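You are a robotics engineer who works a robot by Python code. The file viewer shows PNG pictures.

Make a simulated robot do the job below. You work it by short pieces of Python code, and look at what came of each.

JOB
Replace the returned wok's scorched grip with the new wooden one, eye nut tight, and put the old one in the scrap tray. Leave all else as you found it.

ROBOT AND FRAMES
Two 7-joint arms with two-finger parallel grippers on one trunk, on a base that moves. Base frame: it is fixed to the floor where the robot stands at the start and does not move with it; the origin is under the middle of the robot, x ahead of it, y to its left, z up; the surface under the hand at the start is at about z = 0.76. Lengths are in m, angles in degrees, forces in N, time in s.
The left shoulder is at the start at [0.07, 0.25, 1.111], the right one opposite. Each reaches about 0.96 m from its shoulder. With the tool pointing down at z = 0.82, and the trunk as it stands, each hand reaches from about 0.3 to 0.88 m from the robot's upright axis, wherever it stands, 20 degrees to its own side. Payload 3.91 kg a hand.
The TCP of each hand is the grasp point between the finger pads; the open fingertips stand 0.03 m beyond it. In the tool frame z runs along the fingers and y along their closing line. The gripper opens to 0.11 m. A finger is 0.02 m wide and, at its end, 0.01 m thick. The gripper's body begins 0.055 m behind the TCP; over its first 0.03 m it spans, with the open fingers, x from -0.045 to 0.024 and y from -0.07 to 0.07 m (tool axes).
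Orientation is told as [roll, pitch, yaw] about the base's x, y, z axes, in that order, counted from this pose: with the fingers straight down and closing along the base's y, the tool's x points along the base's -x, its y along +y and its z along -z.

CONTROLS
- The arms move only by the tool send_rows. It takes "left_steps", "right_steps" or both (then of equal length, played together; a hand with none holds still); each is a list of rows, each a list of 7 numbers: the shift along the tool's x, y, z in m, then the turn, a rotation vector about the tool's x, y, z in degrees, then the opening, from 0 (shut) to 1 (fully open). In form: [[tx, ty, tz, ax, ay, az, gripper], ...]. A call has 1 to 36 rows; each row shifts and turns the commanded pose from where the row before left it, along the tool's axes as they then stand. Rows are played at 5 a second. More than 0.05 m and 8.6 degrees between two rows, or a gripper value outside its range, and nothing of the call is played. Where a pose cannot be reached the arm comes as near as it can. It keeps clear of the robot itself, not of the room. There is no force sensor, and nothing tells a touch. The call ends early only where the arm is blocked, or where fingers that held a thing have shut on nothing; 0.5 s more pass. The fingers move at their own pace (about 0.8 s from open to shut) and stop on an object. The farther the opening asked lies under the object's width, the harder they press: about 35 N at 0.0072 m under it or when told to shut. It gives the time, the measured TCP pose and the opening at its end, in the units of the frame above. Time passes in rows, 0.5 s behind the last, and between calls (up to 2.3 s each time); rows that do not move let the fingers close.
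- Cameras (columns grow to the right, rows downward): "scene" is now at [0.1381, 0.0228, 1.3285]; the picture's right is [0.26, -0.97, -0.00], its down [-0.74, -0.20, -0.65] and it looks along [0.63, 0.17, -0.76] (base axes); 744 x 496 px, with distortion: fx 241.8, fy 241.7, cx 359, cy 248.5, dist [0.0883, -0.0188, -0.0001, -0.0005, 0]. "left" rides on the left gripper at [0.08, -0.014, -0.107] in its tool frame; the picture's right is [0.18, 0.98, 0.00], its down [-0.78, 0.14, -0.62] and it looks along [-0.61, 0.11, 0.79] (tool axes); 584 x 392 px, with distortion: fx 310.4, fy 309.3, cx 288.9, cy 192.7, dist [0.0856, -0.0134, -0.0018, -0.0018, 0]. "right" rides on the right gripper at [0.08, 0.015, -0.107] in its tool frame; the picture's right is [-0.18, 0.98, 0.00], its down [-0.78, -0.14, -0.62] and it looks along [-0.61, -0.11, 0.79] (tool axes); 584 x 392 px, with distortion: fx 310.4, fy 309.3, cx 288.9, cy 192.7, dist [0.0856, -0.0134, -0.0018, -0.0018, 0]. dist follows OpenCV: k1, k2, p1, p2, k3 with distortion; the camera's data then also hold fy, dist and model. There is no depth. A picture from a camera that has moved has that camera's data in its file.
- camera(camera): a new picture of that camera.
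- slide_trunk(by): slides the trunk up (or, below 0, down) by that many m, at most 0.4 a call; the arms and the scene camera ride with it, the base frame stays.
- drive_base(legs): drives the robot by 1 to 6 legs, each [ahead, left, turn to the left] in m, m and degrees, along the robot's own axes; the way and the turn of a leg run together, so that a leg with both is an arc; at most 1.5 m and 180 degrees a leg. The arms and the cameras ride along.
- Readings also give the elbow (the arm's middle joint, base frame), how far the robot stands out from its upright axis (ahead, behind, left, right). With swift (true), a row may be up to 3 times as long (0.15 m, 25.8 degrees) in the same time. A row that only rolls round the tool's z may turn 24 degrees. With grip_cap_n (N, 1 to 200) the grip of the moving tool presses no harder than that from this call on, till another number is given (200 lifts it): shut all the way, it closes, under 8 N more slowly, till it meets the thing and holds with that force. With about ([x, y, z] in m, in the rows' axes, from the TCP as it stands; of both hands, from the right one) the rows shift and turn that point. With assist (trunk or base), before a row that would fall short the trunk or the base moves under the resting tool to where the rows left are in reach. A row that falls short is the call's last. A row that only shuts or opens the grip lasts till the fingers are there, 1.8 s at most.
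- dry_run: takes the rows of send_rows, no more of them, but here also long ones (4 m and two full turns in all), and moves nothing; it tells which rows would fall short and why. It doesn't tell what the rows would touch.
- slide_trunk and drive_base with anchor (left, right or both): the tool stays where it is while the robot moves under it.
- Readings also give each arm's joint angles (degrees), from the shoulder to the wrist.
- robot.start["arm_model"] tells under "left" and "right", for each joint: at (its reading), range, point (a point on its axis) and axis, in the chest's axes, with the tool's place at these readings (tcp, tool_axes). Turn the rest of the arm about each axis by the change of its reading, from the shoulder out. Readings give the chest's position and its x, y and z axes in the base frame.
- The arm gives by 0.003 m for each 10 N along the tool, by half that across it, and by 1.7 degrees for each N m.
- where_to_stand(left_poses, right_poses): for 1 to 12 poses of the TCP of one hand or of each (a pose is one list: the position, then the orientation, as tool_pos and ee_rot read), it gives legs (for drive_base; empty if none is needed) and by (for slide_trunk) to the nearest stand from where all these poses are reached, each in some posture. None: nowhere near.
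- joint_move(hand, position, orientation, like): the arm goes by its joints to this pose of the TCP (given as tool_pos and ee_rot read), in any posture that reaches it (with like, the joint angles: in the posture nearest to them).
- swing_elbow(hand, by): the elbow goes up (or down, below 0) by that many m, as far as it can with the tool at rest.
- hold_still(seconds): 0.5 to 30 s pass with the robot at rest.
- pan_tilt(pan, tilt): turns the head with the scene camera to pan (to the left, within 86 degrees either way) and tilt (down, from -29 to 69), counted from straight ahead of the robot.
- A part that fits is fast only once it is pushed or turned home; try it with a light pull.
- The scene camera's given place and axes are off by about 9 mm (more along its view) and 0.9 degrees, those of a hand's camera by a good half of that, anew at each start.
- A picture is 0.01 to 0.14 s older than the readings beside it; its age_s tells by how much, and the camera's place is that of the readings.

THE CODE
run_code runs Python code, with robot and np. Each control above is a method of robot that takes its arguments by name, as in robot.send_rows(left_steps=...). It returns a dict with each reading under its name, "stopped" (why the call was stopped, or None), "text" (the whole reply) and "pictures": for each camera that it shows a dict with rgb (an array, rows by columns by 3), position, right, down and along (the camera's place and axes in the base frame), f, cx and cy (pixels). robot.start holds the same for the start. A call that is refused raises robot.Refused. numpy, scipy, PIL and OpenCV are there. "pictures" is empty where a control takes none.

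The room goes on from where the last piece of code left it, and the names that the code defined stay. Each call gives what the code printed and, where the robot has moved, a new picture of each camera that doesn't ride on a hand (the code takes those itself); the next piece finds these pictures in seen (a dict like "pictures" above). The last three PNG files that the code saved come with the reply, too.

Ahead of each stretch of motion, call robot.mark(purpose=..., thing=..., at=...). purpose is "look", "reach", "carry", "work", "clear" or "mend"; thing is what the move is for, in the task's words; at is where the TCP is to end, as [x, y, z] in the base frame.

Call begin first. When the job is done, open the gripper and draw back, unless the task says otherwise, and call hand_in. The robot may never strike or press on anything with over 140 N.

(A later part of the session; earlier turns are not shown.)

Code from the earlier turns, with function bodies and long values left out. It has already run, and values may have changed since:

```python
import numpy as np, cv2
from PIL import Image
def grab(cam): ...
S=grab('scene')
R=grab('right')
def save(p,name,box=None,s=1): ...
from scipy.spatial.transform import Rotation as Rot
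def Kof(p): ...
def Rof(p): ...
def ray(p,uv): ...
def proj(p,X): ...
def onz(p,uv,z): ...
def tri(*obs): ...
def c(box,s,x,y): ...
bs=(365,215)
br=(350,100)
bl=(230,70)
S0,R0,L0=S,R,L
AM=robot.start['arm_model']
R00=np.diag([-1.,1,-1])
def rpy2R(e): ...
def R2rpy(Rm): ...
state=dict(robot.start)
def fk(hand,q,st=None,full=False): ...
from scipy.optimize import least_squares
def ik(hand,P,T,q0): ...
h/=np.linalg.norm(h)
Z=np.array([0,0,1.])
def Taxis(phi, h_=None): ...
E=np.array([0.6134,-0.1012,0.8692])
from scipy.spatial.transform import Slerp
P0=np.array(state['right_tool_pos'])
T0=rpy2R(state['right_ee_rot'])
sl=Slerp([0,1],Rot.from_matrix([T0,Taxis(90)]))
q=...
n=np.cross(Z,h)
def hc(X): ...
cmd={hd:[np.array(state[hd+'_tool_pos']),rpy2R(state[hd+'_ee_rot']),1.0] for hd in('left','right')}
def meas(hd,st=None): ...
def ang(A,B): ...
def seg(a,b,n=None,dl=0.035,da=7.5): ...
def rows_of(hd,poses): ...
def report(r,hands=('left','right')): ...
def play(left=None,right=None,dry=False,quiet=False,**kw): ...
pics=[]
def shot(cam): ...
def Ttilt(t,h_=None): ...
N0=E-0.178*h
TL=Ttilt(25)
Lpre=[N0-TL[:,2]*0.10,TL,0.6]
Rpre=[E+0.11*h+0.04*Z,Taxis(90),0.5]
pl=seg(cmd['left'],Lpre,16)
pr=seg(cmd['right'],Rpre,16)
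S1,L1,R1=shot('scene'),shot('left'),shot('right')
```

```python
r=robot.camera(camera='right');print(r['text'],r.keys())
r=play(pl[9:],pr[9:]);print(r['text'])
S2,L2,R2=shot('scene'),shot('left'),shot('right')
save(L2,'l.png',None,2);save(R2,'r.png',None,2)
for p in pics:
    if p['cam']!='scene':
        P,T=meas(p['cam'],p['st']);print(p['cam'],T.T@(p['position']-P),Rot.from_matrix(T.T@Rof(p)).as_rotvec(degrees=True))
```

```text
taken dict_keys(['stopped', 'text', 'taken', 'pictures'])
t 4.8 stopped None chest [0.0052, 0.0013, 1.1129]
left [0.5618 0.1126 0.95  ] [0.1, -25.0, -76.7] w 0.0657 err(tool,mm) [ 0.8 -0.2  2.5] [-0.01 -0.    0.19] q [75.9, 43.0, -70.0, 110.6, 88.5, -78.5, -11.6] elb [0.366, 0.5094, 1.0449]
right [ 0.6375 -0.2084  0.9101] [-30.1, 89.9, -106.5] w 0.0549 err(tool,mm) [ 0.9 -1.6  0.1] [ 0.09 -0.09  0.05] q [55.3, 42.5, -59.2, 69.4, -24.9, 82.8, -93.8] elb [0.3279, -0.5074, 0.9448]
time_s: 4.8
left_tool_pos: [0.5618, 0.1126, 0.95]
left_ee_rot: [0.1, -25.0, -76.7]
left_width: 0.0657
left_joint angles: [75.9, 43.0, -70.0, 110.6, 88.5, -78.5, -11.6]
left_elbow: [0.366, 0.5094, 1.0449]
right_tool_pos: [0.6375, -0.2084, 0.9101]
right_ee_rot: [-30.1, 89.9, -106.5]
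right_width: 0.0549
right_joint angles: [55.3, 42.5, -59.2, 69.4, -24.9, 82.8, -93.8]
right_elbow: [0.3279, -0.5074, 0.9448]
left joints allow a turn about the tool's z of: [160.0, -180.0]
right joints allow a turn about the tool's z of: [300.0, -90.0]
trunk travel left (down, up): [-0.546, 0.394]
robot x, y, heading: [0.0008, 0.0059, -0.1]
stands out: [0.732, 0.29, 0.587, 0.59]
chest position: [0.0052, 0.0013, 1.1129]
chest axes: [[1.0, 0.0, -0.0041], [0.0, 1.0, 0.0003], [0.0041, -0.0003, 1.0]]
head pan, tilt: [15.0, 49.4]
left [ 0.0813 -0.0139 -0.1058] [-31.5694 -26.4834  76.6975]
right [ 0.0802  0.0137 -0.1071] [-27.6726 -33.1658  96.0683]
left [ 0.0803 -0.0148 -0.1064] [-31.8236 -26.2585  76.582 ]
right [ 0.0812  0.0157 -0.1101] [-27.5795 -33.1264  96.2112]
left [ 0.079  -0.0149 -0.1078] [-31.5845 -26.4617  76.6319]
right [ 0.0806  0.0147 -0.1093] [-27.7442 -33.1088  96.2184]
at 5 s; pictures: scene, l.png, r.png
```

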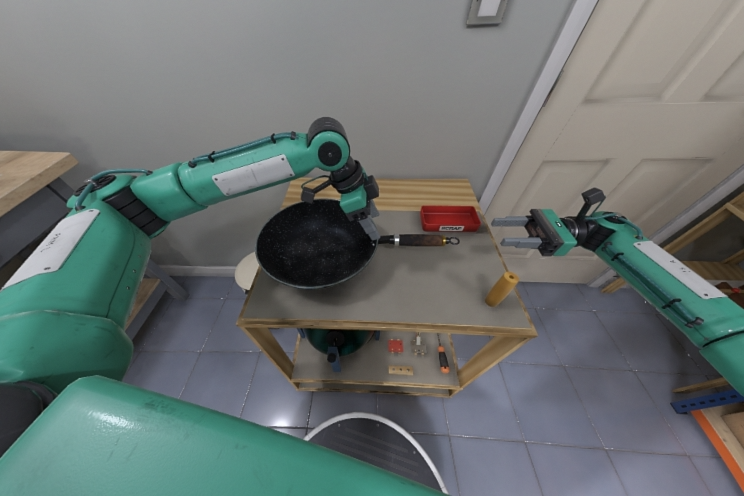

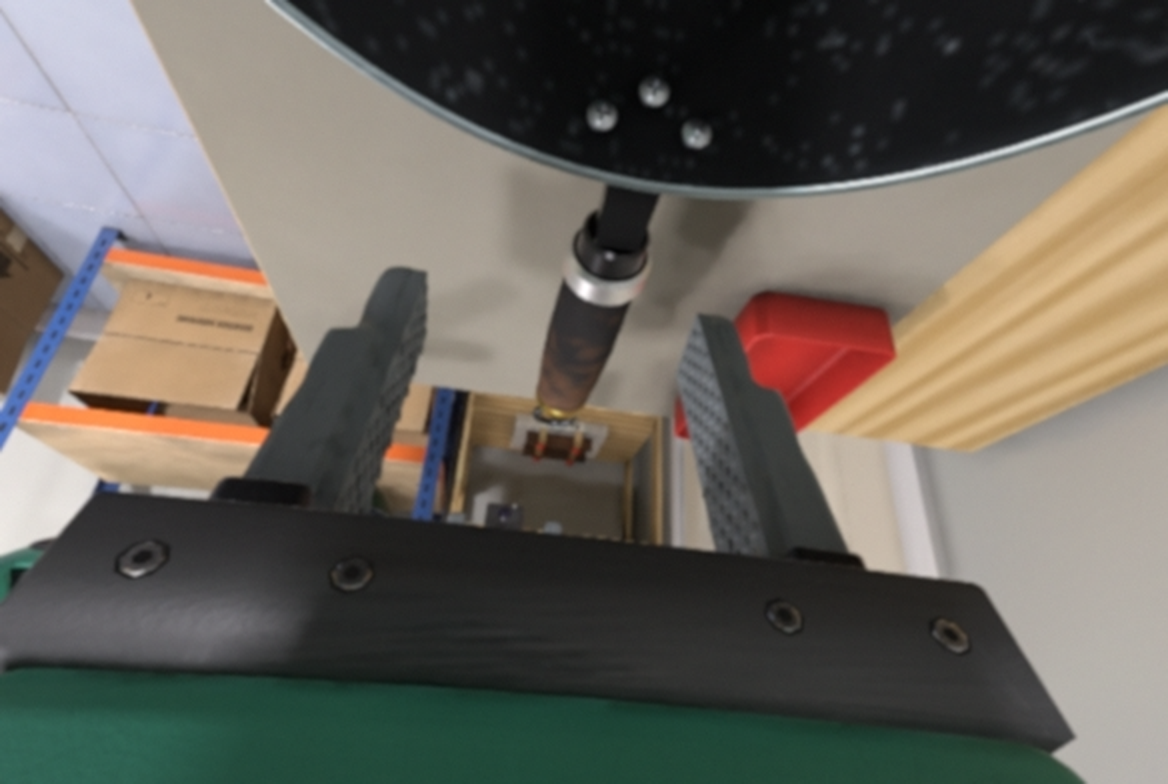

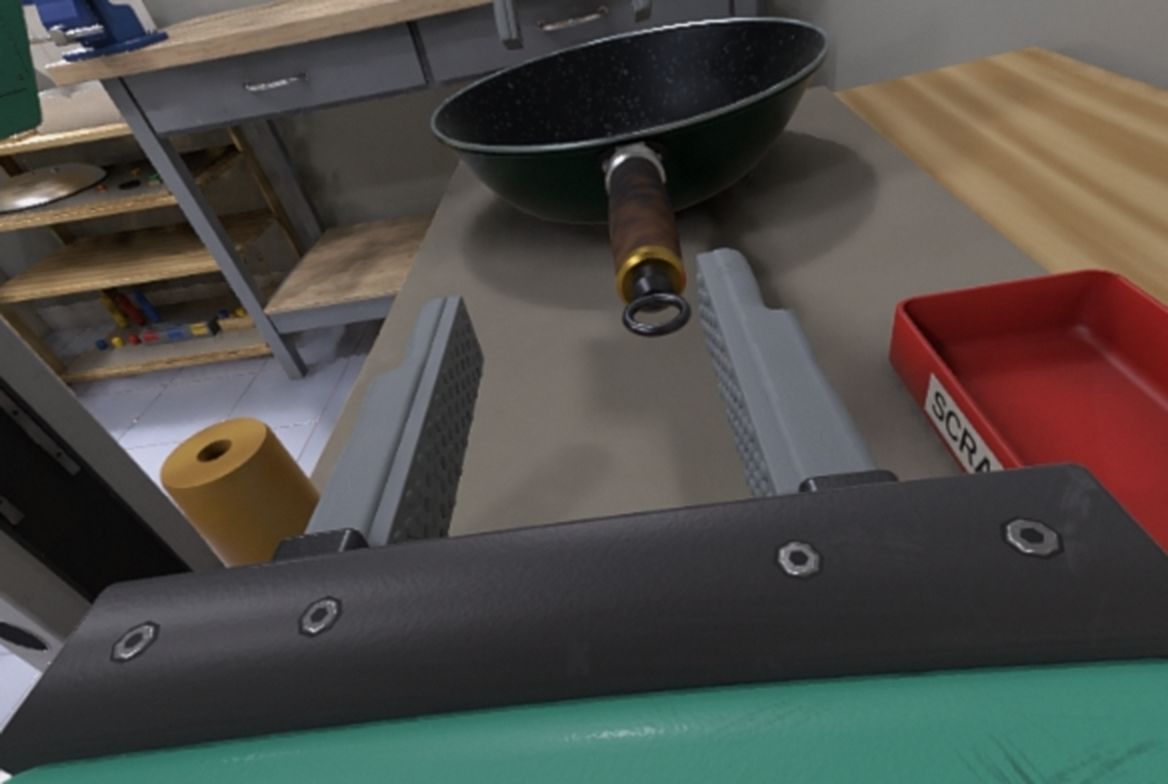

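```python
c0={hd:[np.array(robot.start[hd+'_tool_pos']),rpy2R(robot.start[hd+'_ee_rot']),1.0] for hd in('left','right')}
for p,cc in((L0,c0['left']),(L1,pl[8]),(L2,pl[-1]),(R0,c0['right']),(R1,pr[8]),(R2,pr[-1])):
    p['cmd']=cc;P,T=cc[:2];print(p['cam'],T.T@(p['position']-P),Rot.from_matrix(T.T@Rof(p)).as_rotvec(degrees=True))
for p in(S0,S1,S2):print(p['position'],Rot.from_matrix(Rof(p)).as_rotvec(degrees=True),p['st']['chest position'])
def shot(cam):
    r=robot.camera(camera=cam);p=dict(r['pictures'][cam]);p['cam']=cam;p['st']={k:v for k,v in state.items() if k not in('pictures','arm_model','text')}
    if cam!='scene':p['cmd']=list(cmd[cam])
    pics.append(p);return p
from PIL import ImageDraw
def zoom(p,box,s,gamma=0.7,pts=None,lines=None,grid=10):
    a=(255*(p['rgb']/255.)**gamma).astype(np.uint8)
    im=Image.fromarray(a).crop(box);im=im.resize((im.width*s,im.height*s),Image.BICUBIC);d=ImageDraw.Draw(im)
    f=lambda u,v:((u+.5-box[0])*s,(v+.5-box[1])*s)
    if grid:
        for u in range(-(-box[0]//grid)*grid,box[2],grid):
            x,_=f(u,0);d.line([(x,0),(x,6)],fill='yellow');d.text((x+2,6),str(u),fill='yellow')
        for v in range(-(-box[1]//grid)*grid,box[3],grid):
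            _,y=f(0,v);d.line([(0,y),(6,y)],fill='yellow');d.text((8,y-5),str(v),fill='yellow')
    if pts is not None:
        for u,v in pts:
            x,y=f(u,v);d.ellipse([x-2,y-2,x+2,y+2],fill='red')
    for l in lines or []: d.line([f(*q) for q in l],fill='cyan')
    return im
def tile(ims,name,cols=None):
    cols=cols or len(ims);w=max(i.width for i in ims);hh=max(i.height for i in ims)
    o=Image.new('RGB',(w*cols,hh*(-(-len(ims)//cols))))
    for k,i in enumerate(ims):o.paste(i,((k%cols)*w,(k//cols)*hh))
    o.save(name)
zoom(R2,(270,60,390,180),9).save('a.png')
zoom(L2,(240,30,380,220),6).save('b.png')
zoom(R1,(390,0,520,120),8).save('c.png')
```

```text
left [ 0.0813 -0.0139 -0.1058] [-31.5694 -26.4834  76.6975]
left [ 0.0784 -0.0161 -0.1041] [-31.8286 -26.2755  76.844 ]
left [ 0.0799 -0.0148 -0.1053] [-31.5609 -26.5186  76.8189]
right [ 0.0802  0.0137 -0.1071] [-27.6726 -33.1658  96.0683]
right [ 0.0817  0.0145 -0.1089] [-27.5899 -33.2168  96.1685]
right [ 0.0817  0.0133 -0.109 ] [-27.7451 -33.2597  96.2208]
[0.1381 0.0228 1.3285] [-114.7304   87.9909  -32.3471] [0.0046, 0.0, 1.1107]
[0.1388 0.022  1.3293] [-114.7203   88.0079  -32.2931] [0.0054, 0.0014, 1.1132]
[0.1385 0.0218 1.329 ] [-114.7056   88.0007  -32.2978] [0.0052, 0.0013, 1.1129]
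at 5 s; pictures: a.png, b.png, c.png
```

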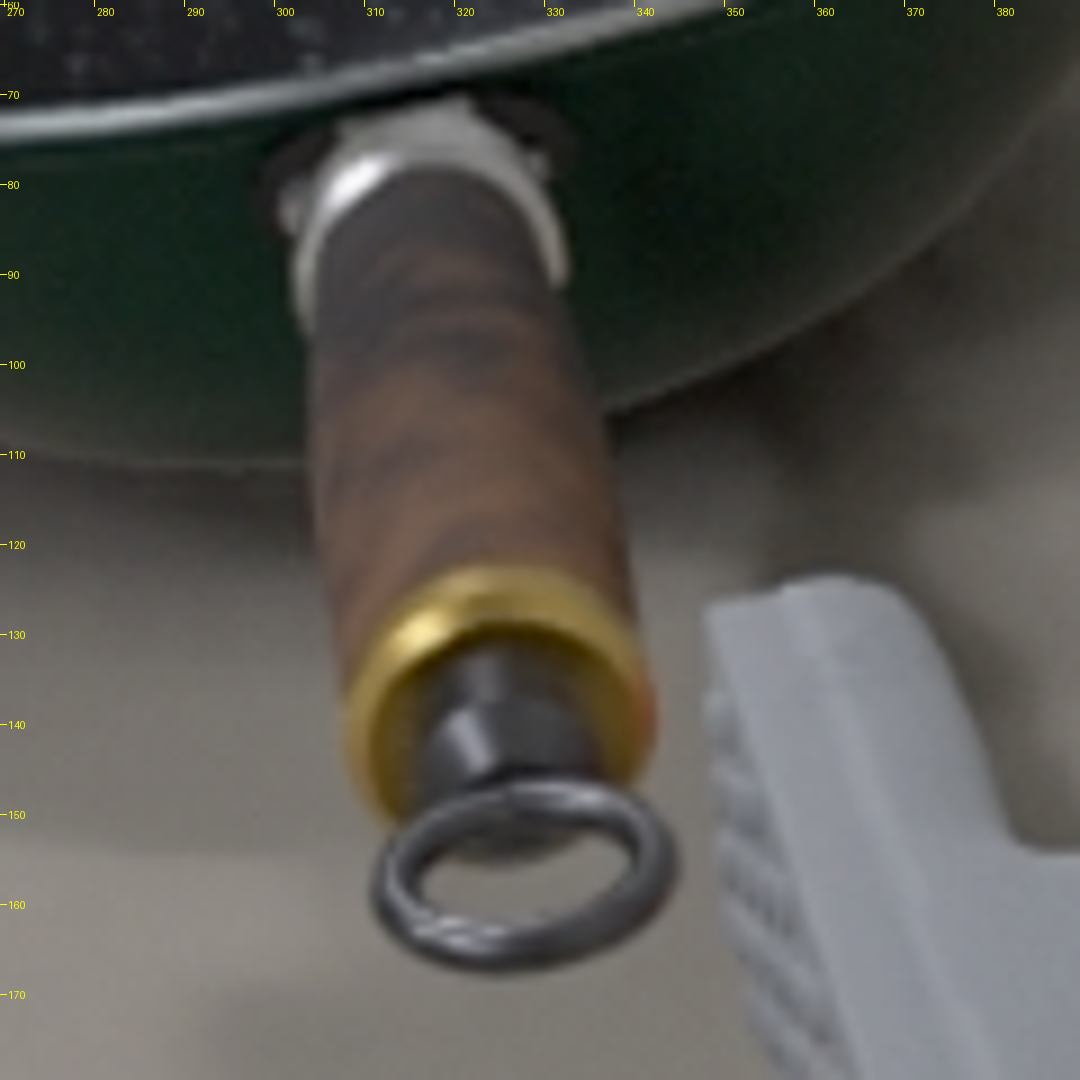

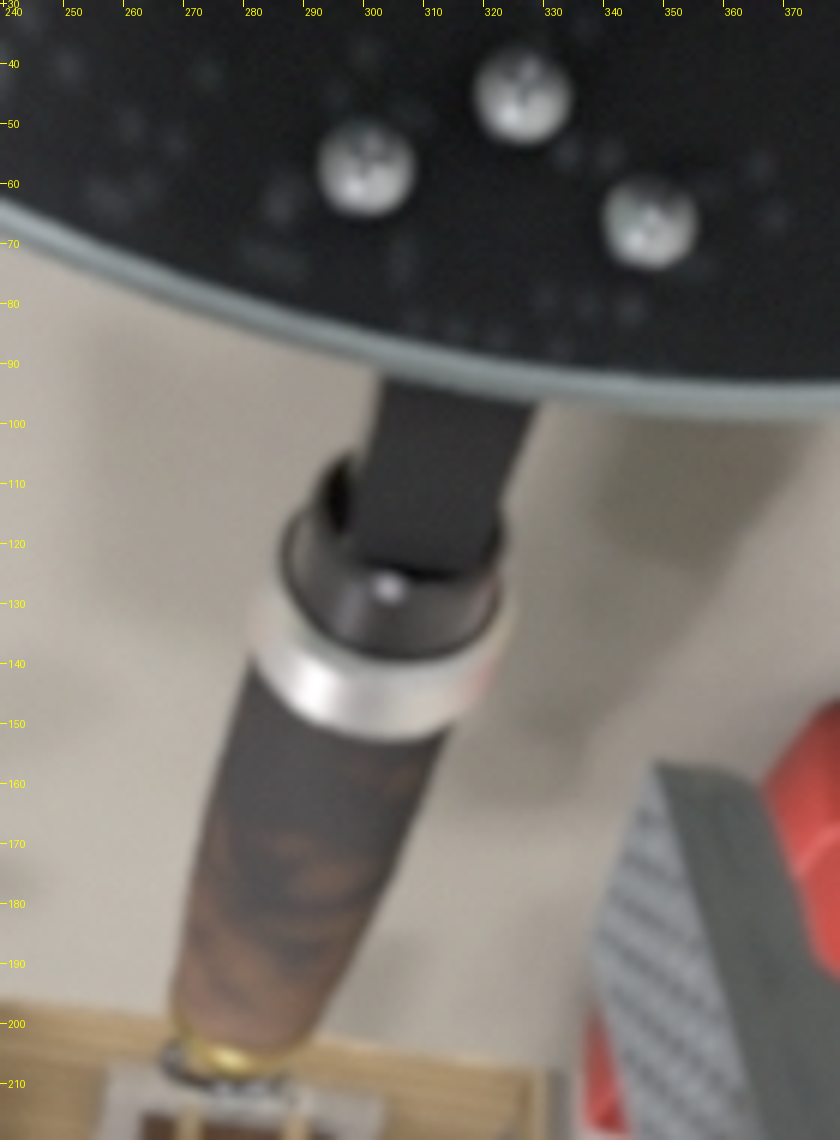

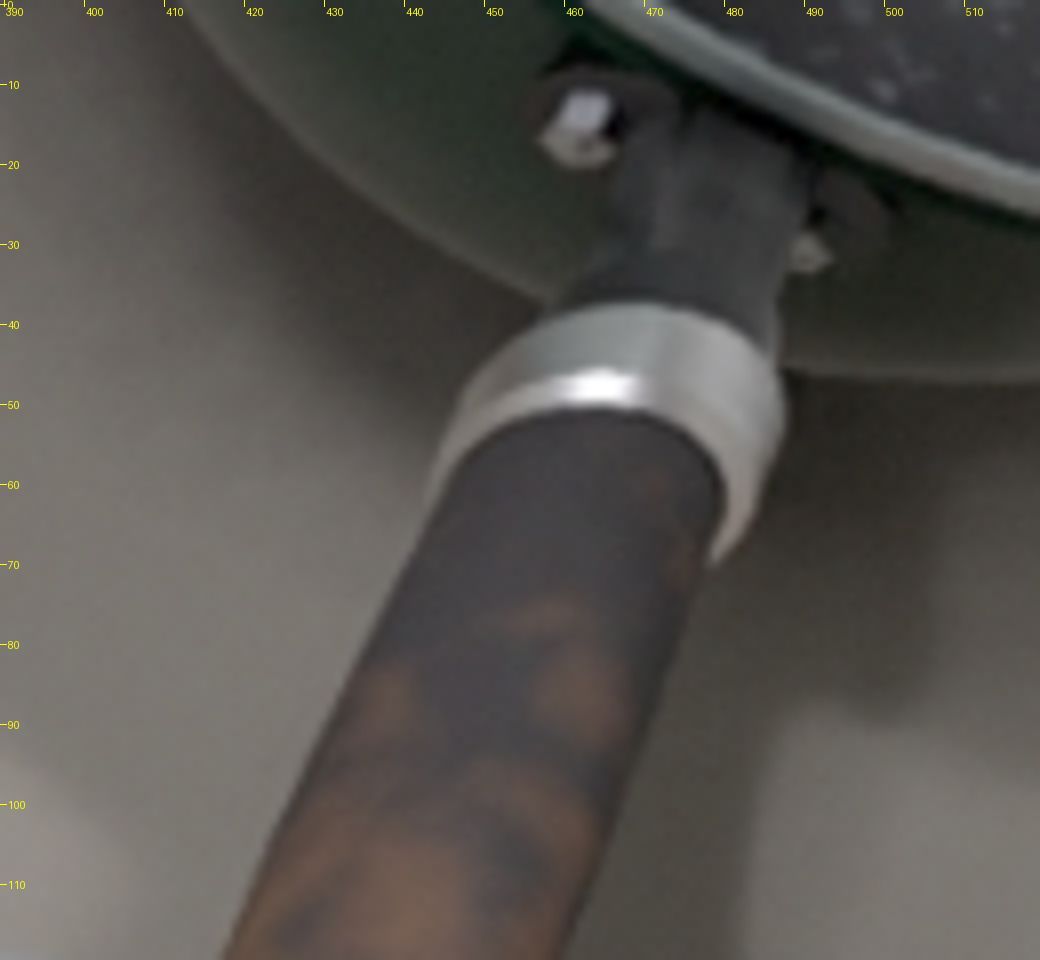

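```python
def zc(p,uv,r=24,s=8,**k):
    u,v=int(round(uv[0])),int(round(uv[1]));return zoom(p,(u-r,v-r,u+r,v+r),s,**k)
def tips(p,hd=None):
    hd=hd or p['cam'];P,T=meas(hd,p['st']);w=p['st'][hd+'_width']
    return [proj(p,[P+T@np.array([sx*0.01,sy*w/2,0.03]) for sx in(1,-1)]) for sy in(-1,1)]
for nm,ps in(('a.png',(R0,R1,R2)),('b.png',(L0,L1,L2))):
    tile([zc(p,t.mean(0),30,7,pts=t) for k in(0,1) for p in ps for t in [tips(p)[k]]],nm,3)
tile([zc(L0,(35,30),30,7),zc(L1,(226,110),30,7),zc(R1,(220,205),30,7),zc(R2,(107,226),30,7),zc(R0,(370,225),30,7),zc(L1,(205,210),30,7),zc(R2,(480,212),30,7),zc(S0,(452,228),15,14),zc(S0,(511,277),15,14)],'c.png',3)
```

```text
at 5 s; pictures: a.png, b.png, c.png
```

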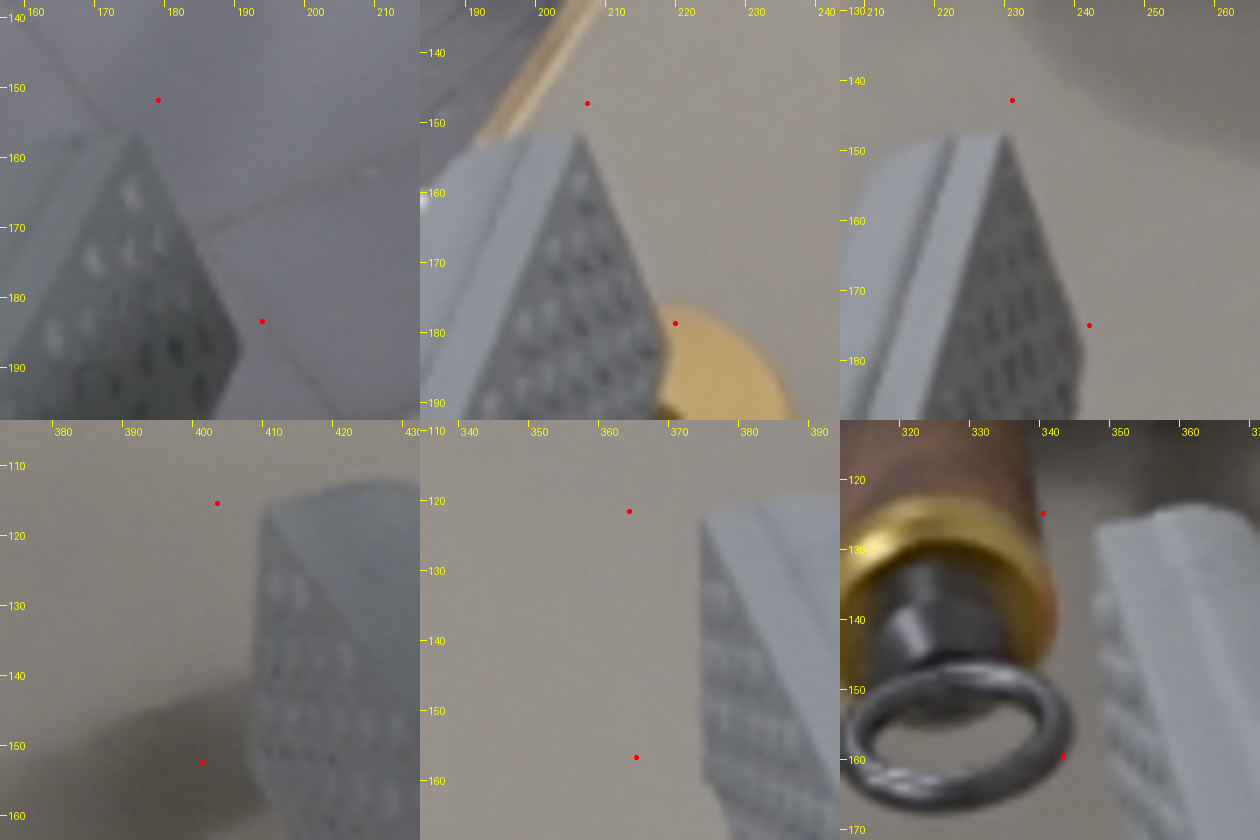

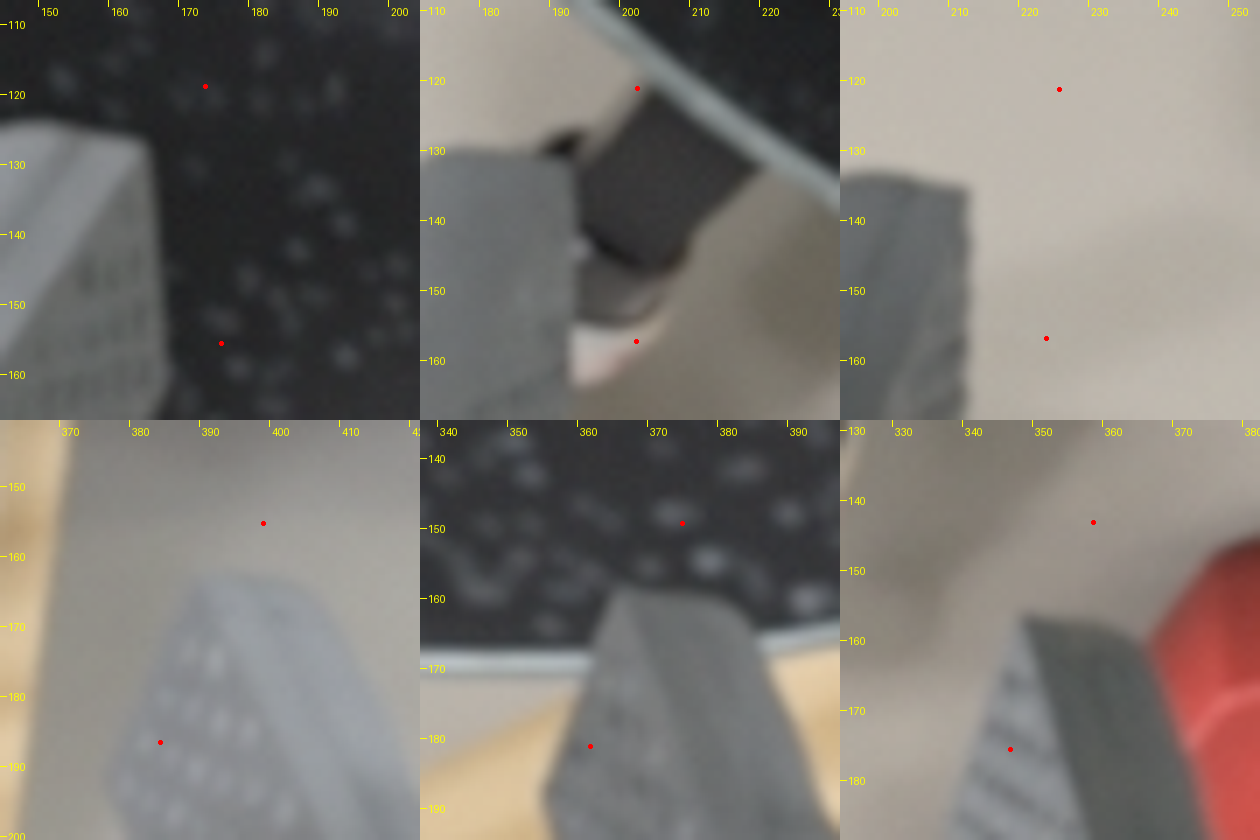

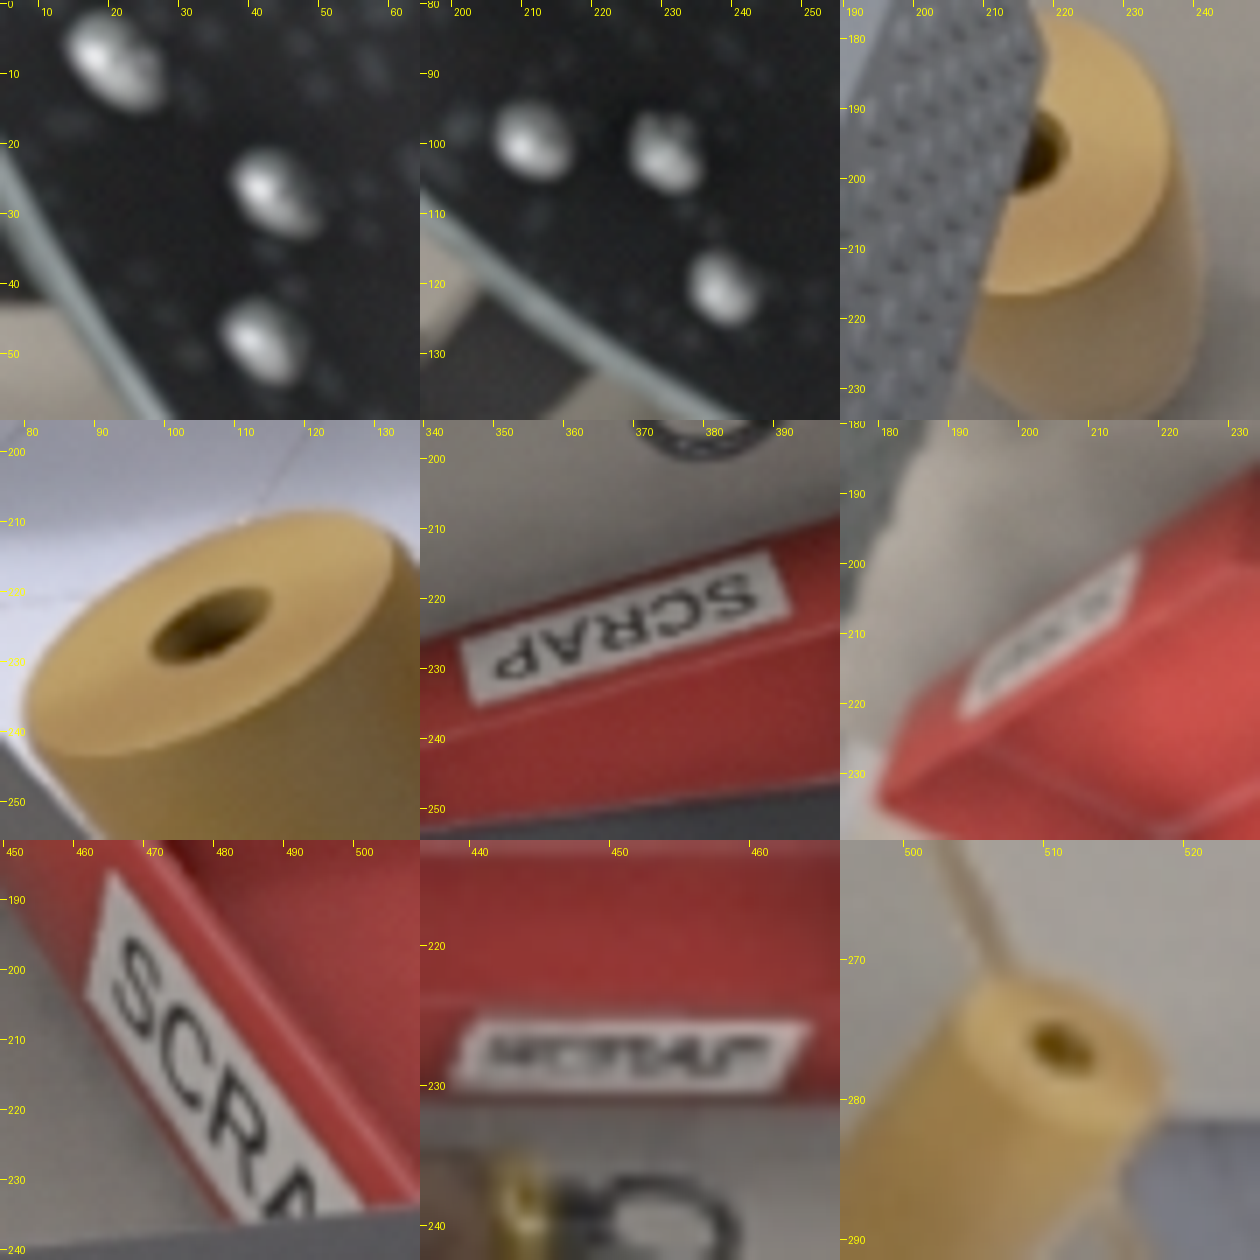

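```python
from scipy.ndimage import map_coordinates, gaussian_filter
NOM={}
for hd in('left','right'):
    ps=[p for p in pics if p['cam']==hd]
    NOM[hd]=(np.array([0.0802,-0.0143 if hd=='left' else 0.0148,-0.107]),Rot.from_matrix([meas(hd,p['st'])[1].T@Rof(p) for p in ps]).mean().as_matrix())
def toolpose(p):
    hd=p['cam'];P,T=meas(hd,p['st']);t,Rm=NOM[hd]
    T2=Rof(p)@Rm.T;Tm=Rot.from_matrix([T,T2]).mean().as_matrix();P2=p['position']-Tm@t
    return (P+P2)/2,Tm
CAL={k:np.zeros(6) for k in('left','right','scene')}
def cal(p,e=None,d=None):
    e=CAL[p['cam']] if e is None else e;d=p.get('d',np.zeros(6)) if d is None else d
    if p['cam']=='scene': pos,Rm=p['position']+d[:3],Rot.from_rotvec(d[3:]).as_matrix()@Rof(p)
    else:
        if 'tp' not in p:p['tp']=toolpose(p)
        P,T=p['tp'];P=P+d[:3];T=Rot.from_rotvec(d[3:]).as_matrix()@T;t,Rn=NOM[p['cam']];pos,Rm=P+T@t,T@Rn
    pos=pos+Rm@e[:3];Rm=Rm@Rot.from_rotvec(e[3:]).as_matrix()
    q=dict(p);q.update(position=pos,right=Rm[:,0],down=Rm[:,1],along=Rm[:,2]);return q
def intool(p,e=None):
    q=dict(p);q['tp']=(np.zeros(3),np.eye(3));return cal(q,e,np.zeros(6))
TIPS=[(R0,-1,1,(175.6,156.1)),(R0,-1,-1,(191.1,187.2)),(R1,-1,1,(206.4,151.5)),(R1,-1,-1,(219.1,182.8)),(R2,-1,1,(230.2,147.2)),(R2,-1,-1,(241.4,178.8)),
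(R0,1,1,(410.1,115.6)),(R0,1,-1,(407.9,152.4)),(R1,1,1,(374.5,121.4)),(R1,1,-1,(374.8,158.5)),(R2,1,1,(347.6,126.6)),
(L0,-1,1,(165.9,126.9)),(L0,-1,-1,(169.1,161.5)),(L1,-1,1,(193.4,132.5)),(L2,-1,1,(213.1,135.4)),(L0,1,1,(389.4,162.9)),(L0,1,-1,(376.6,192.6)),(L1,1,1,(365.6,158.2)),(L1,1,-1,(354.8,188.4)),(L2,1,1,(348.5,156.2))]
PT={'A':[(L0,(20.9,8.4)),(L1,(211.6,99.5)),(L2,(300.5,57.5)),(S0,c(bs,12,100,348))],
'B':[(L0,(44.1,27.2)),(L1,(230.6,101.2)),(L2,(326.5,45.3))],
'C':[(L0,(42.2,48.4)),(L1,(238.9,120.5)),(L2,(347.8,66.3)),(S0,c(bs,12,105,256))],
'new':[(R0,c(bl,10,396,683)),(R1,(215.9,196.1)),(R2,(106.5,224.9)),(S0,(511.4,276.4))],
'TL':[(R0,(392.8,222.2)),(L1,(216.4,207.4)),(R2,(465.2,185.2)),(S0,(440.4,225.2))],
'BL':[(R0,(388.9,212.8)),(L1,(217.6,197.8)),(R2,(461.6,203.6)),(S0,(438.4,230.5))],
'TR':[(R0,(347.2,235.5)),(L1,(191.2,222.6)),(S0,(464.7,225.4))],
'BR':[(R0,(345.1,226.1)),(L1,(193.8,213.8)),(S0,(462.1,230.6))],
'eye':[(R0,c(br,6,190,548)),(R2,(327.9,156.6)),(S0,c(bs,12,1078,308))],
'tc':[(S0,c((230,160),4,1204,673)),(R0,c((0,0),2,392,134))]}
RIM=[];rim=np.array([0.55,0.25,0.855,0.17]);tipg=np.array([0.01,0.03,0.0])
def BA(verbose=True):
    global rim,tipg
    P_=[];
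    for v in list(PT.values())+[RIM]:
        for p,_ in v:
            if not any(p is q for q in P_):P_.append(p)
    idx=lambda p:[i for i,q in enumerate(P_) if q is p][0]
    names=list(PT);cams=['left','right','scene']
    x0=np.r_[np.concatenate([CAL[k] for k in cams]),tipg,rim,np.zeros(6*len(P_)),np.concatenate([tri(*[(cal(p),uv) for p,uv in PT[k]])[0] for k in names])]
    def un(x): return {k:x[6*i:6*i+6] for i,k in enumerate(cams)},x[18:21],x[21:25],x[25:25+6*len(P_)].reshape(-1,6),x[25+6*len(P_):].reshape(-1,3)
    def f(x,show=False):
        e,tg,rm,D,X=un(x);Q=[cal(p,e[p['cam']],d) for p,d in zip(P_,D)];res=[]
        for k in cams: res.append(e[k]/(np.r_[[.003]*3,[.005]*3]*(1.8 if k=='scene' else 1)))
        res.append((tg-[.01,.03,0])/[.001,.0007,.0005]);res.append((D/np.r_[[.0007]*3,[.001]*3]).ravel())
        for p,sy,sx,uv in TIPS:
            w=p['st'][p['cam']+'_width'];r_=proj(intool(p,e[p['cam']]),[sx*tg[0],sy*(w/2+tg[2]),tg[1]])[0]-uv;res.append(r_/0.6)
            if show:print('tip',p['cam'],r_.round(1),end=';')
        for k,Xk in zip(names,X):
            rr=[proj(Q[idx(p)],Xk)[0]-uv for p,uv in PT[k]];res+=[r_/0.5 for r_ in rr]
            if show:print('\n',k,Xk,np.round(rr,1).tolist(),end='')
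        for p,uv in RIM:
            q=Q[idx(p)];nn=cv2.undistortPoints(uv[:,None,:],Kof(p),np.array(p['dist']))[:,0];d=np.c_[nn,np.ones(len(nn))]@Rof(q).T
            Y=q['position']+d*((rm[2]-q['position'][2])/d[:,2])[:,None];a=np.arctan2(Y[:,1]-rm[1],Y[:,0]-rm[0])
            cp=lambda a:proj(q,np.c_[rm[0]+rm[3]*np.cos(a),rm[1]+rm[3]*np.sin(a),np.full(len(a),rm[2])])
            u0=cp(a);t=cp(a+.001)-u0;t/=np.linalg.norm(t,axis=1)[:,None];r_=(uv-u0)[:,0]*t[:,1]-(uv-u0)[:,1]*t[:,0];res.append(r_/1.0)
            if show:print('\nrim',p['cam'],len(r_),r_.std().round(2),end='')
        return np.concatenate(res)
    r=least_squares(f,x0,loss='soft_l1',f_scale=2,x_scale=0.001);e,tipg,rim,D,X=un(r.x);CAL.update(e)
    for p,d in zip(P_,D):p['d']=d
    sd=np.sqrt(np.diag(np.linalg.inv(r.jac.T@r.jac)))
    if verbose:f(r.x,True)
    print('\n',CAL,tipg,rim,'\nsd',sd[:25]);return dict(zip(names,X))
XP=BA()
Y=np.array([onz(cal(S0),c((230,160),4,*uv),0.855) for uv in[(104,350),(370,157),(591,320),(330,511),(200,200),(500,455)]])
r=least_squares(lambda v:np.hypot(Y[:,0]-v[0],Y[:,1]-v[1])-v[2],[.55,.25,.17]);print(r.x,r.fun)
```

```text
Traceback (most recent call last):
  File "code10", line 67, in <module>
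    XP=BA()
  File "code10", line 64, in BA
    sd=np.sqrt(np.diag(np.linalg.inv(r.jac.T@r.jac)))
                       ~~~~~~~~~~~~~^^^^^^^^^^^^^^^
numpy.linalg.LinAlgError: Singular matrix
at 5 s; pictures: none, as the robot has not moved
```

```python
print(CAL,tipg)
man=[(S0,[c((230,160),4,*uv) for uv in[(104,350),(370,157),(591,320),(330,511),(200,203),(500,455)]]),
(L0,[c((0,0),2,*uv) for uv in[(130,212),(470,360),(750,160)]]),(L1,[c((0,0),2,*uv) for uv in[(300,115),(700,339),(1100,192)]]),
(L2,[c((0,0),2,*uv) for uv in[(400,92),(740,191),(1100,122)]]),(R2,[c((0,0),2,*uv) for uv in[(434,125),(520,148),(826,40),(740,20)]])]
RIM=[(p,np.array(u)) for p,u in man];XP=BA(False)
def rimpts(p,n=30):
    q=cal(p);a=np.linspace(0,2*np.pi,240,endpoint=False)
    X=lambda a:np.c_[rim[0]+rim[3]*np.cos(a),rim[1]+rim[3]*np.sin(a),np.full(len(a),rim[2])]
    u=proj(q,X(a));t=proj(q,X(a+.001))-u;t/=np.linalg.norm(t,axis=1)[:,None];nn=np.c_[t[:,1],-t[:,0]]
    Xc=(X(a)-q['position'])@Rof(q);g=p['rgb'].astype(float)[:,:,2];s=np.arange(-9,9.01,.25);out=[]
    for ui,ni,xc in zip(u,nn,Xc):
        if xc[2]<0.6*np.linalg.norm(xc) or not(10<ui[0]<g.shape[1]-10 and 6<ui[1]<g.shape[0]-10):continue
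        pr_=map_coordinates(g,[ui[1]+s*ni[1],ui[0]+s*ni[0]],order=1);k=12
        sc=np.minimum(pr_[k:-k]-pr_[:-2*k],pr_[k:-k]-pr_[2*k:])+0.3*np.maximum(pr_[k:-k]-pr_[:-2*k],pr_[k:-k]-pr_[2*k:]);i=sc.argmax()
        if sc[i]>25 and abs(s[i+k])<3:out.append(ui+s[i+k]*ni)
    out=np.array(out);return out[np.linspace(0,len(out)-1,min(n,len(out))).astype(int)]
RIM=[(p,rimpts(p,16 if p is not R1 else 6)) for p in(S0,L0,L1,L2,R1,R2)];XP=BA()
tile([zoom(p,(0,0,584,392),1,pts=u,grid=0) for p,u in RIM],'a.png',2)
```

```text
{'left': array([ 0.0038, -0.0048, -0.0028, -0.0017,  0.0035,  0.0036]), 'right': array([-0.0015, -0.0012,  0.0048,  0.    , -0.0014,  0.0092]), 'scene': array([-0.0008, -0.007 ,  0.0031,  0.005 , -0.0065,  0.0012])} [0.0097 0.0298 0.0007]

 {'left': array([ 0.0041, -0.0048, -0.0028, -0.0021,  0.0019,  0.0041]), 'right': array([-0.0011, -0.0014,  0.0048, -0.001 , -0.0038,  0.0081]), 'scene': array([-0.0017, -0.0083,  0.0035,  0.0039, -0.0045,  0.0036])} [0.0097 0.0297 0.0007] [0.5504 0.2515 0.8634 0.158 ] 
sd [0.0005 0.0006 0.0008 0.0026 0.0031 0.0018 0.0004 0.0006 0.0008 0.0023 0.0024 0.0017 0.0033 0.0032 0.0023 0.0045 0.0046 0.0035 0.0001 0.0006 0.0002 0.0009
 0.0009 0.001  0.0007]
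tip right [-0.  -0.1];tip right [-0.1 -0.1];tip right [-0.4 -0.5];tip right [ 0.1 -0.1];tip right [ 0.  -0.1];tip right [0.3 0.4];tip right [-0.1 -0.1];tip right [-0.2  0.2];tip right [0.1 0.6];tip right [ 0.3 -0.6];tip right [-0.   0.3];tip left [-0.3  0.5];tip left [-0.8  0.4];tip left [ 0.2 -0.5];tip left [ 1.1 -0. ];tip left [ 0.4 -0.6];tip left [-0.1 -1.1];tip left [0.4 0.6];tip left [-0.5  0. ];tip left [-0.6 -0.1];
 A [0.5694 0.1047 0.8509] [[0.1, -0.2], [0.1, 0.1], [-0.0, 0.1], [0.1, -0.0]]
 B [0.5846 0.1092 0.837 ] [[-0.1, -0.2], [0.0, 0.0], [0.2, -0.0]]
 C [0.5992 0.1101 0.8491] [[0.3, -0.1], [0.0, -0.1], [-0.1, 0.2], [0.2, -0.2]]
 new [ 0.5226 -0.2078  0.8844] [[-0.1, -0.3], [0.1, 0.3], [0.0, -0.2], [0.1, 0.1]]
 TL [ 0.7378 -0.0703  0.8026] [[0.3, -0.3], [-0.7, 0.1], [0.3, 0.0], [-0.5, 0.1]]
 BL [ 0.7372 -0.0715  0.7829] [[-0.1, 0.1], [0.3, -0.1], [-0.2, 0.0], [0.3, -0.4]]
 TR [ 0.7517 -0.1402  0.805 ] [[-0.2, -0.2], [0.0, 0.5], [-0.5, 0.3]]
 BR [ 0.75   -0.1403  0.7863] [[0.0, 0.0], [-0.0, -0.2], [0.1, -0.2]]
 eye [ 0.6311 -0.0988  0.8553] [[0.0, 0.2], [-0.1, 0.1], [-0.2, -0.0]]
 tc [ 0.4771 -0.2878  0.7729] [[0.3, 0.2], [0.2, 0.0]]
rim scene 16 0.55
rim left 16 0.38
rim left 16 0.31
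rim left 16 0.42
rim right 6 0.33
rim right 16 0.34
 {'left': array([ 0.004 , -0.0045, -0.0031, -0.0014,  0.0021,  0.0042]), 'right': array([-0.0009, -0.0013,  0.0046, -0.0012, -0.005 ,  0.0082]), 'scene': array([-0.0025, -0.0086,  0.0052,  0.0026, -0.0022,  0.002 ])} [0.0097 0.0294 0.0007] [0.5505 0.252  0.8631 0.1588] 
sd [0.0005 0.0006 0.0008 0.0024 0.0029 0.0018 0.0004 0.0005 0.0008 0.0019 0.002  0.0016 0.0033 0.0029 0.002  0.0042 0.0044 0.0028 0.0001 0.0006 0.0002 0.0007
 0.0007 0.0006 0.0005]
at 5 s; pictures: a.png
```

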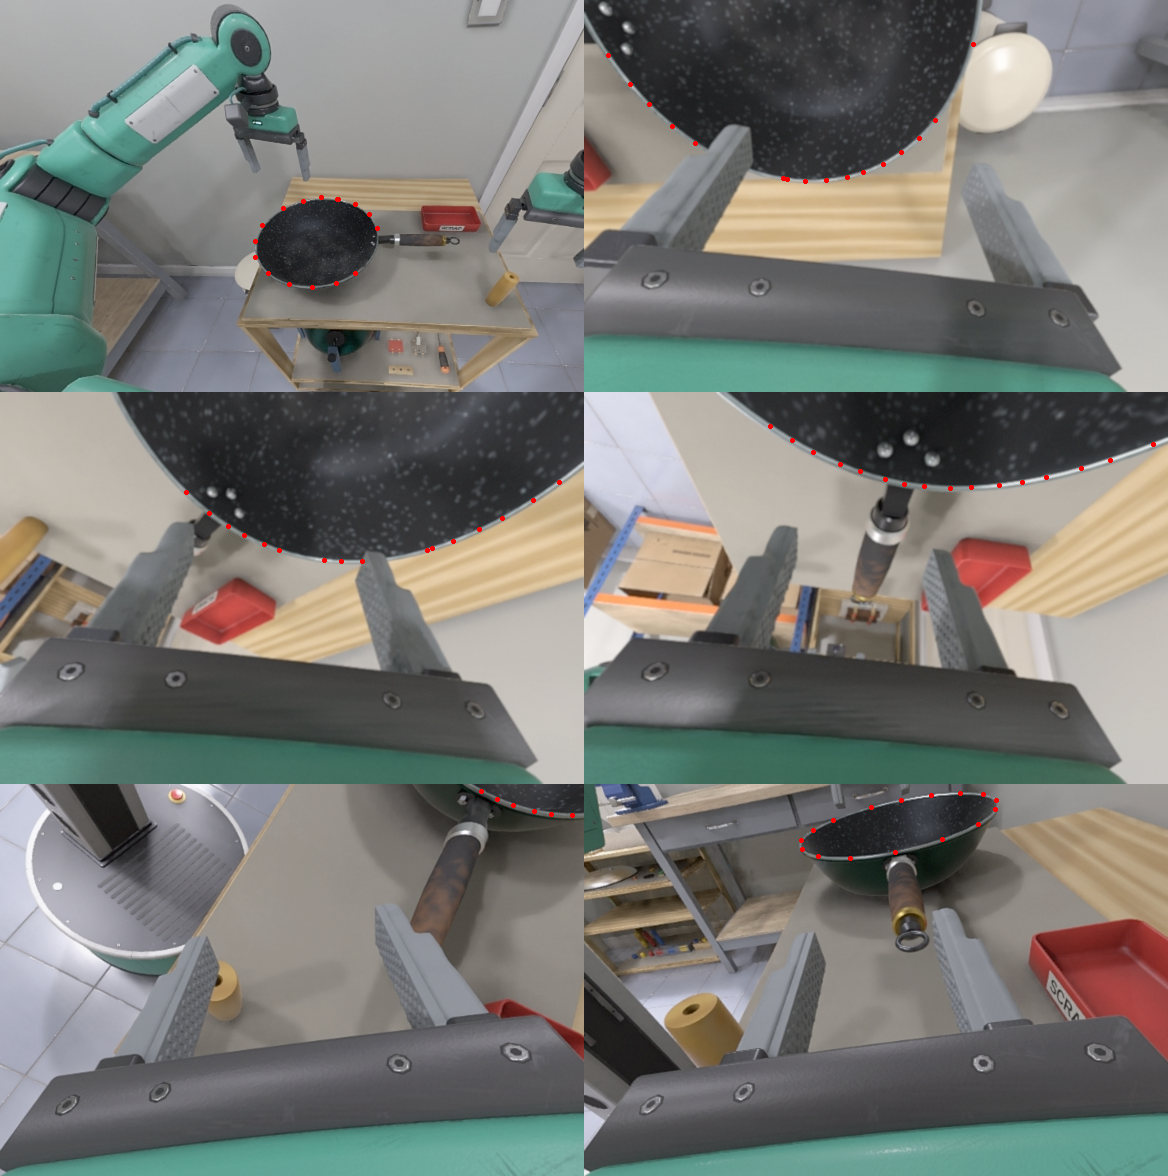

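```python
E=XP['eye'].copy();h=np.r_[E[:2]-rim[:2],0];h/=np.linalg.norm(h);n=np.cross(Z,h);print(h)
def hc(X): return np.array([(X-E)@h,(X-E)@n,X[2]])
def ax(s,dn=0,dz=0): return E+s*h+dn*n+dz*Z
for k in XP:print(k,hc(XP[k]))
print('cap',hc(tri((cal(S0),c(bs,12,948,305)),(cal(R0),c(br,6,342,498)),(cal(R2),(325.2,139)))[0]))
print('fer',hc(tri((cal(S0),c(bs,12,386,297)),(cal(R0),c(br,6,1100,266)),(cal(R1),(464.5,58)),(cal(L2),(302.5,130)))[0]))
def circ(C,a,r,k=48):
    a=a/np.linalg.norm(a);u=np.cross(a,[.3,.5,.8]);u/=np.linalg.norm(u);v=np.cross(a,u);t=np.linspace(0,2*np.pi,k)
    return C+r*(np.outer(np.cos(t),u)+np.outer(np.sin(t),v))
def sd(p,uv):
    o,d=ray(cal(p),uv);m=np.cross(h,d);m/=np.linalg.norm(m);A=np.c_[h,m,-d];x=np.linalg.solve(A,o-E);return x[:2].round(4)
for nm,uv in dict(eyeend=(121,560),eyeside=(180,605),nutcone=(252,515),nut1=(290,470),nut2=(310,560),capa=(300,437),capb=(335,422),capc=(352,573),capd=(382,566),g1=(385,406),g2=(450,545),g3=(800,265),g4=(925,408),g5=(1000,200),g6=(1075,358),f1=(1035,187),f2=(1115,167),f3=(1095,366),f4=(1172,342),b1=(1205,156),b2=(1262,284)).items(): print(nm,sd(R0,c(br,6,*uv)))
# gripper body corners in tool frame from scene views
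tile([zoom(S2,(480,170,640,280),6),zoom(S1,(480,150,640,280),6)],'a.png',1)
tile([zoom(R0,(240,70,310,160),7),zoom(R1,(190,165,260,250),7),zoom(L1,(0,110,70,195),7),zoom(S0,(478,265,528,315),10)],'b.png',2)
```

```text
[ 0.224  -0.9746  0.    ]
A [-0.2122 -0.0146  0.8509]
B [-0.2132  0.0013  0.837 ]
C [-0.2108  0.0157  0.8491]
new [ 0.0819 -0.1302  0.8844]
TL [-0.0039  0.1104  0.8026]
BL [-0.0028  0.1094  0.7829]
TR [0.0674 0.1082 0.805 ]
BR [0.0671 0.1065 0.7863]
eye [0.     0.     0.8553]
tc [ 0.1497 -0.1925  0.7729]
cap [-0.0282 -0.0003  0.8556]
fer [-0.1506 -0.0001  0.8552]
eyeend [ 0.013  -0.0022]
eyeside [0.0053 0.0098]
nutcone [-0.0129 -0.0027]
nut1 [-0.0221 -0.0088]
nut2 [-0.02    0.0089]
capa [-0.0258 -0.0142]
capb [-0.0325 -0.0148]
capc [-0.0262  0.0137]
capd [-0.0316  0.014 ]
g1 [-0.0417 -0.0148]
g2 [-0.044  0.014]
g3 [-0.1125 -0.0154]
g4 [-0.122   0.0152]
g5 [-0.143  -0.0152]
g6 [-0.1444  0.0144]
f1 [-0.1482 -0.0155]
f2 [-0.1594 -0.0144]
f3 [-0.1465  0.0167]
f4 [-0.1574  0.0165]
b1 [-0.1711 -0.0114]
b2 [-0.1716  0.0117]
at 5 s; pictures: a.png, b.png
```

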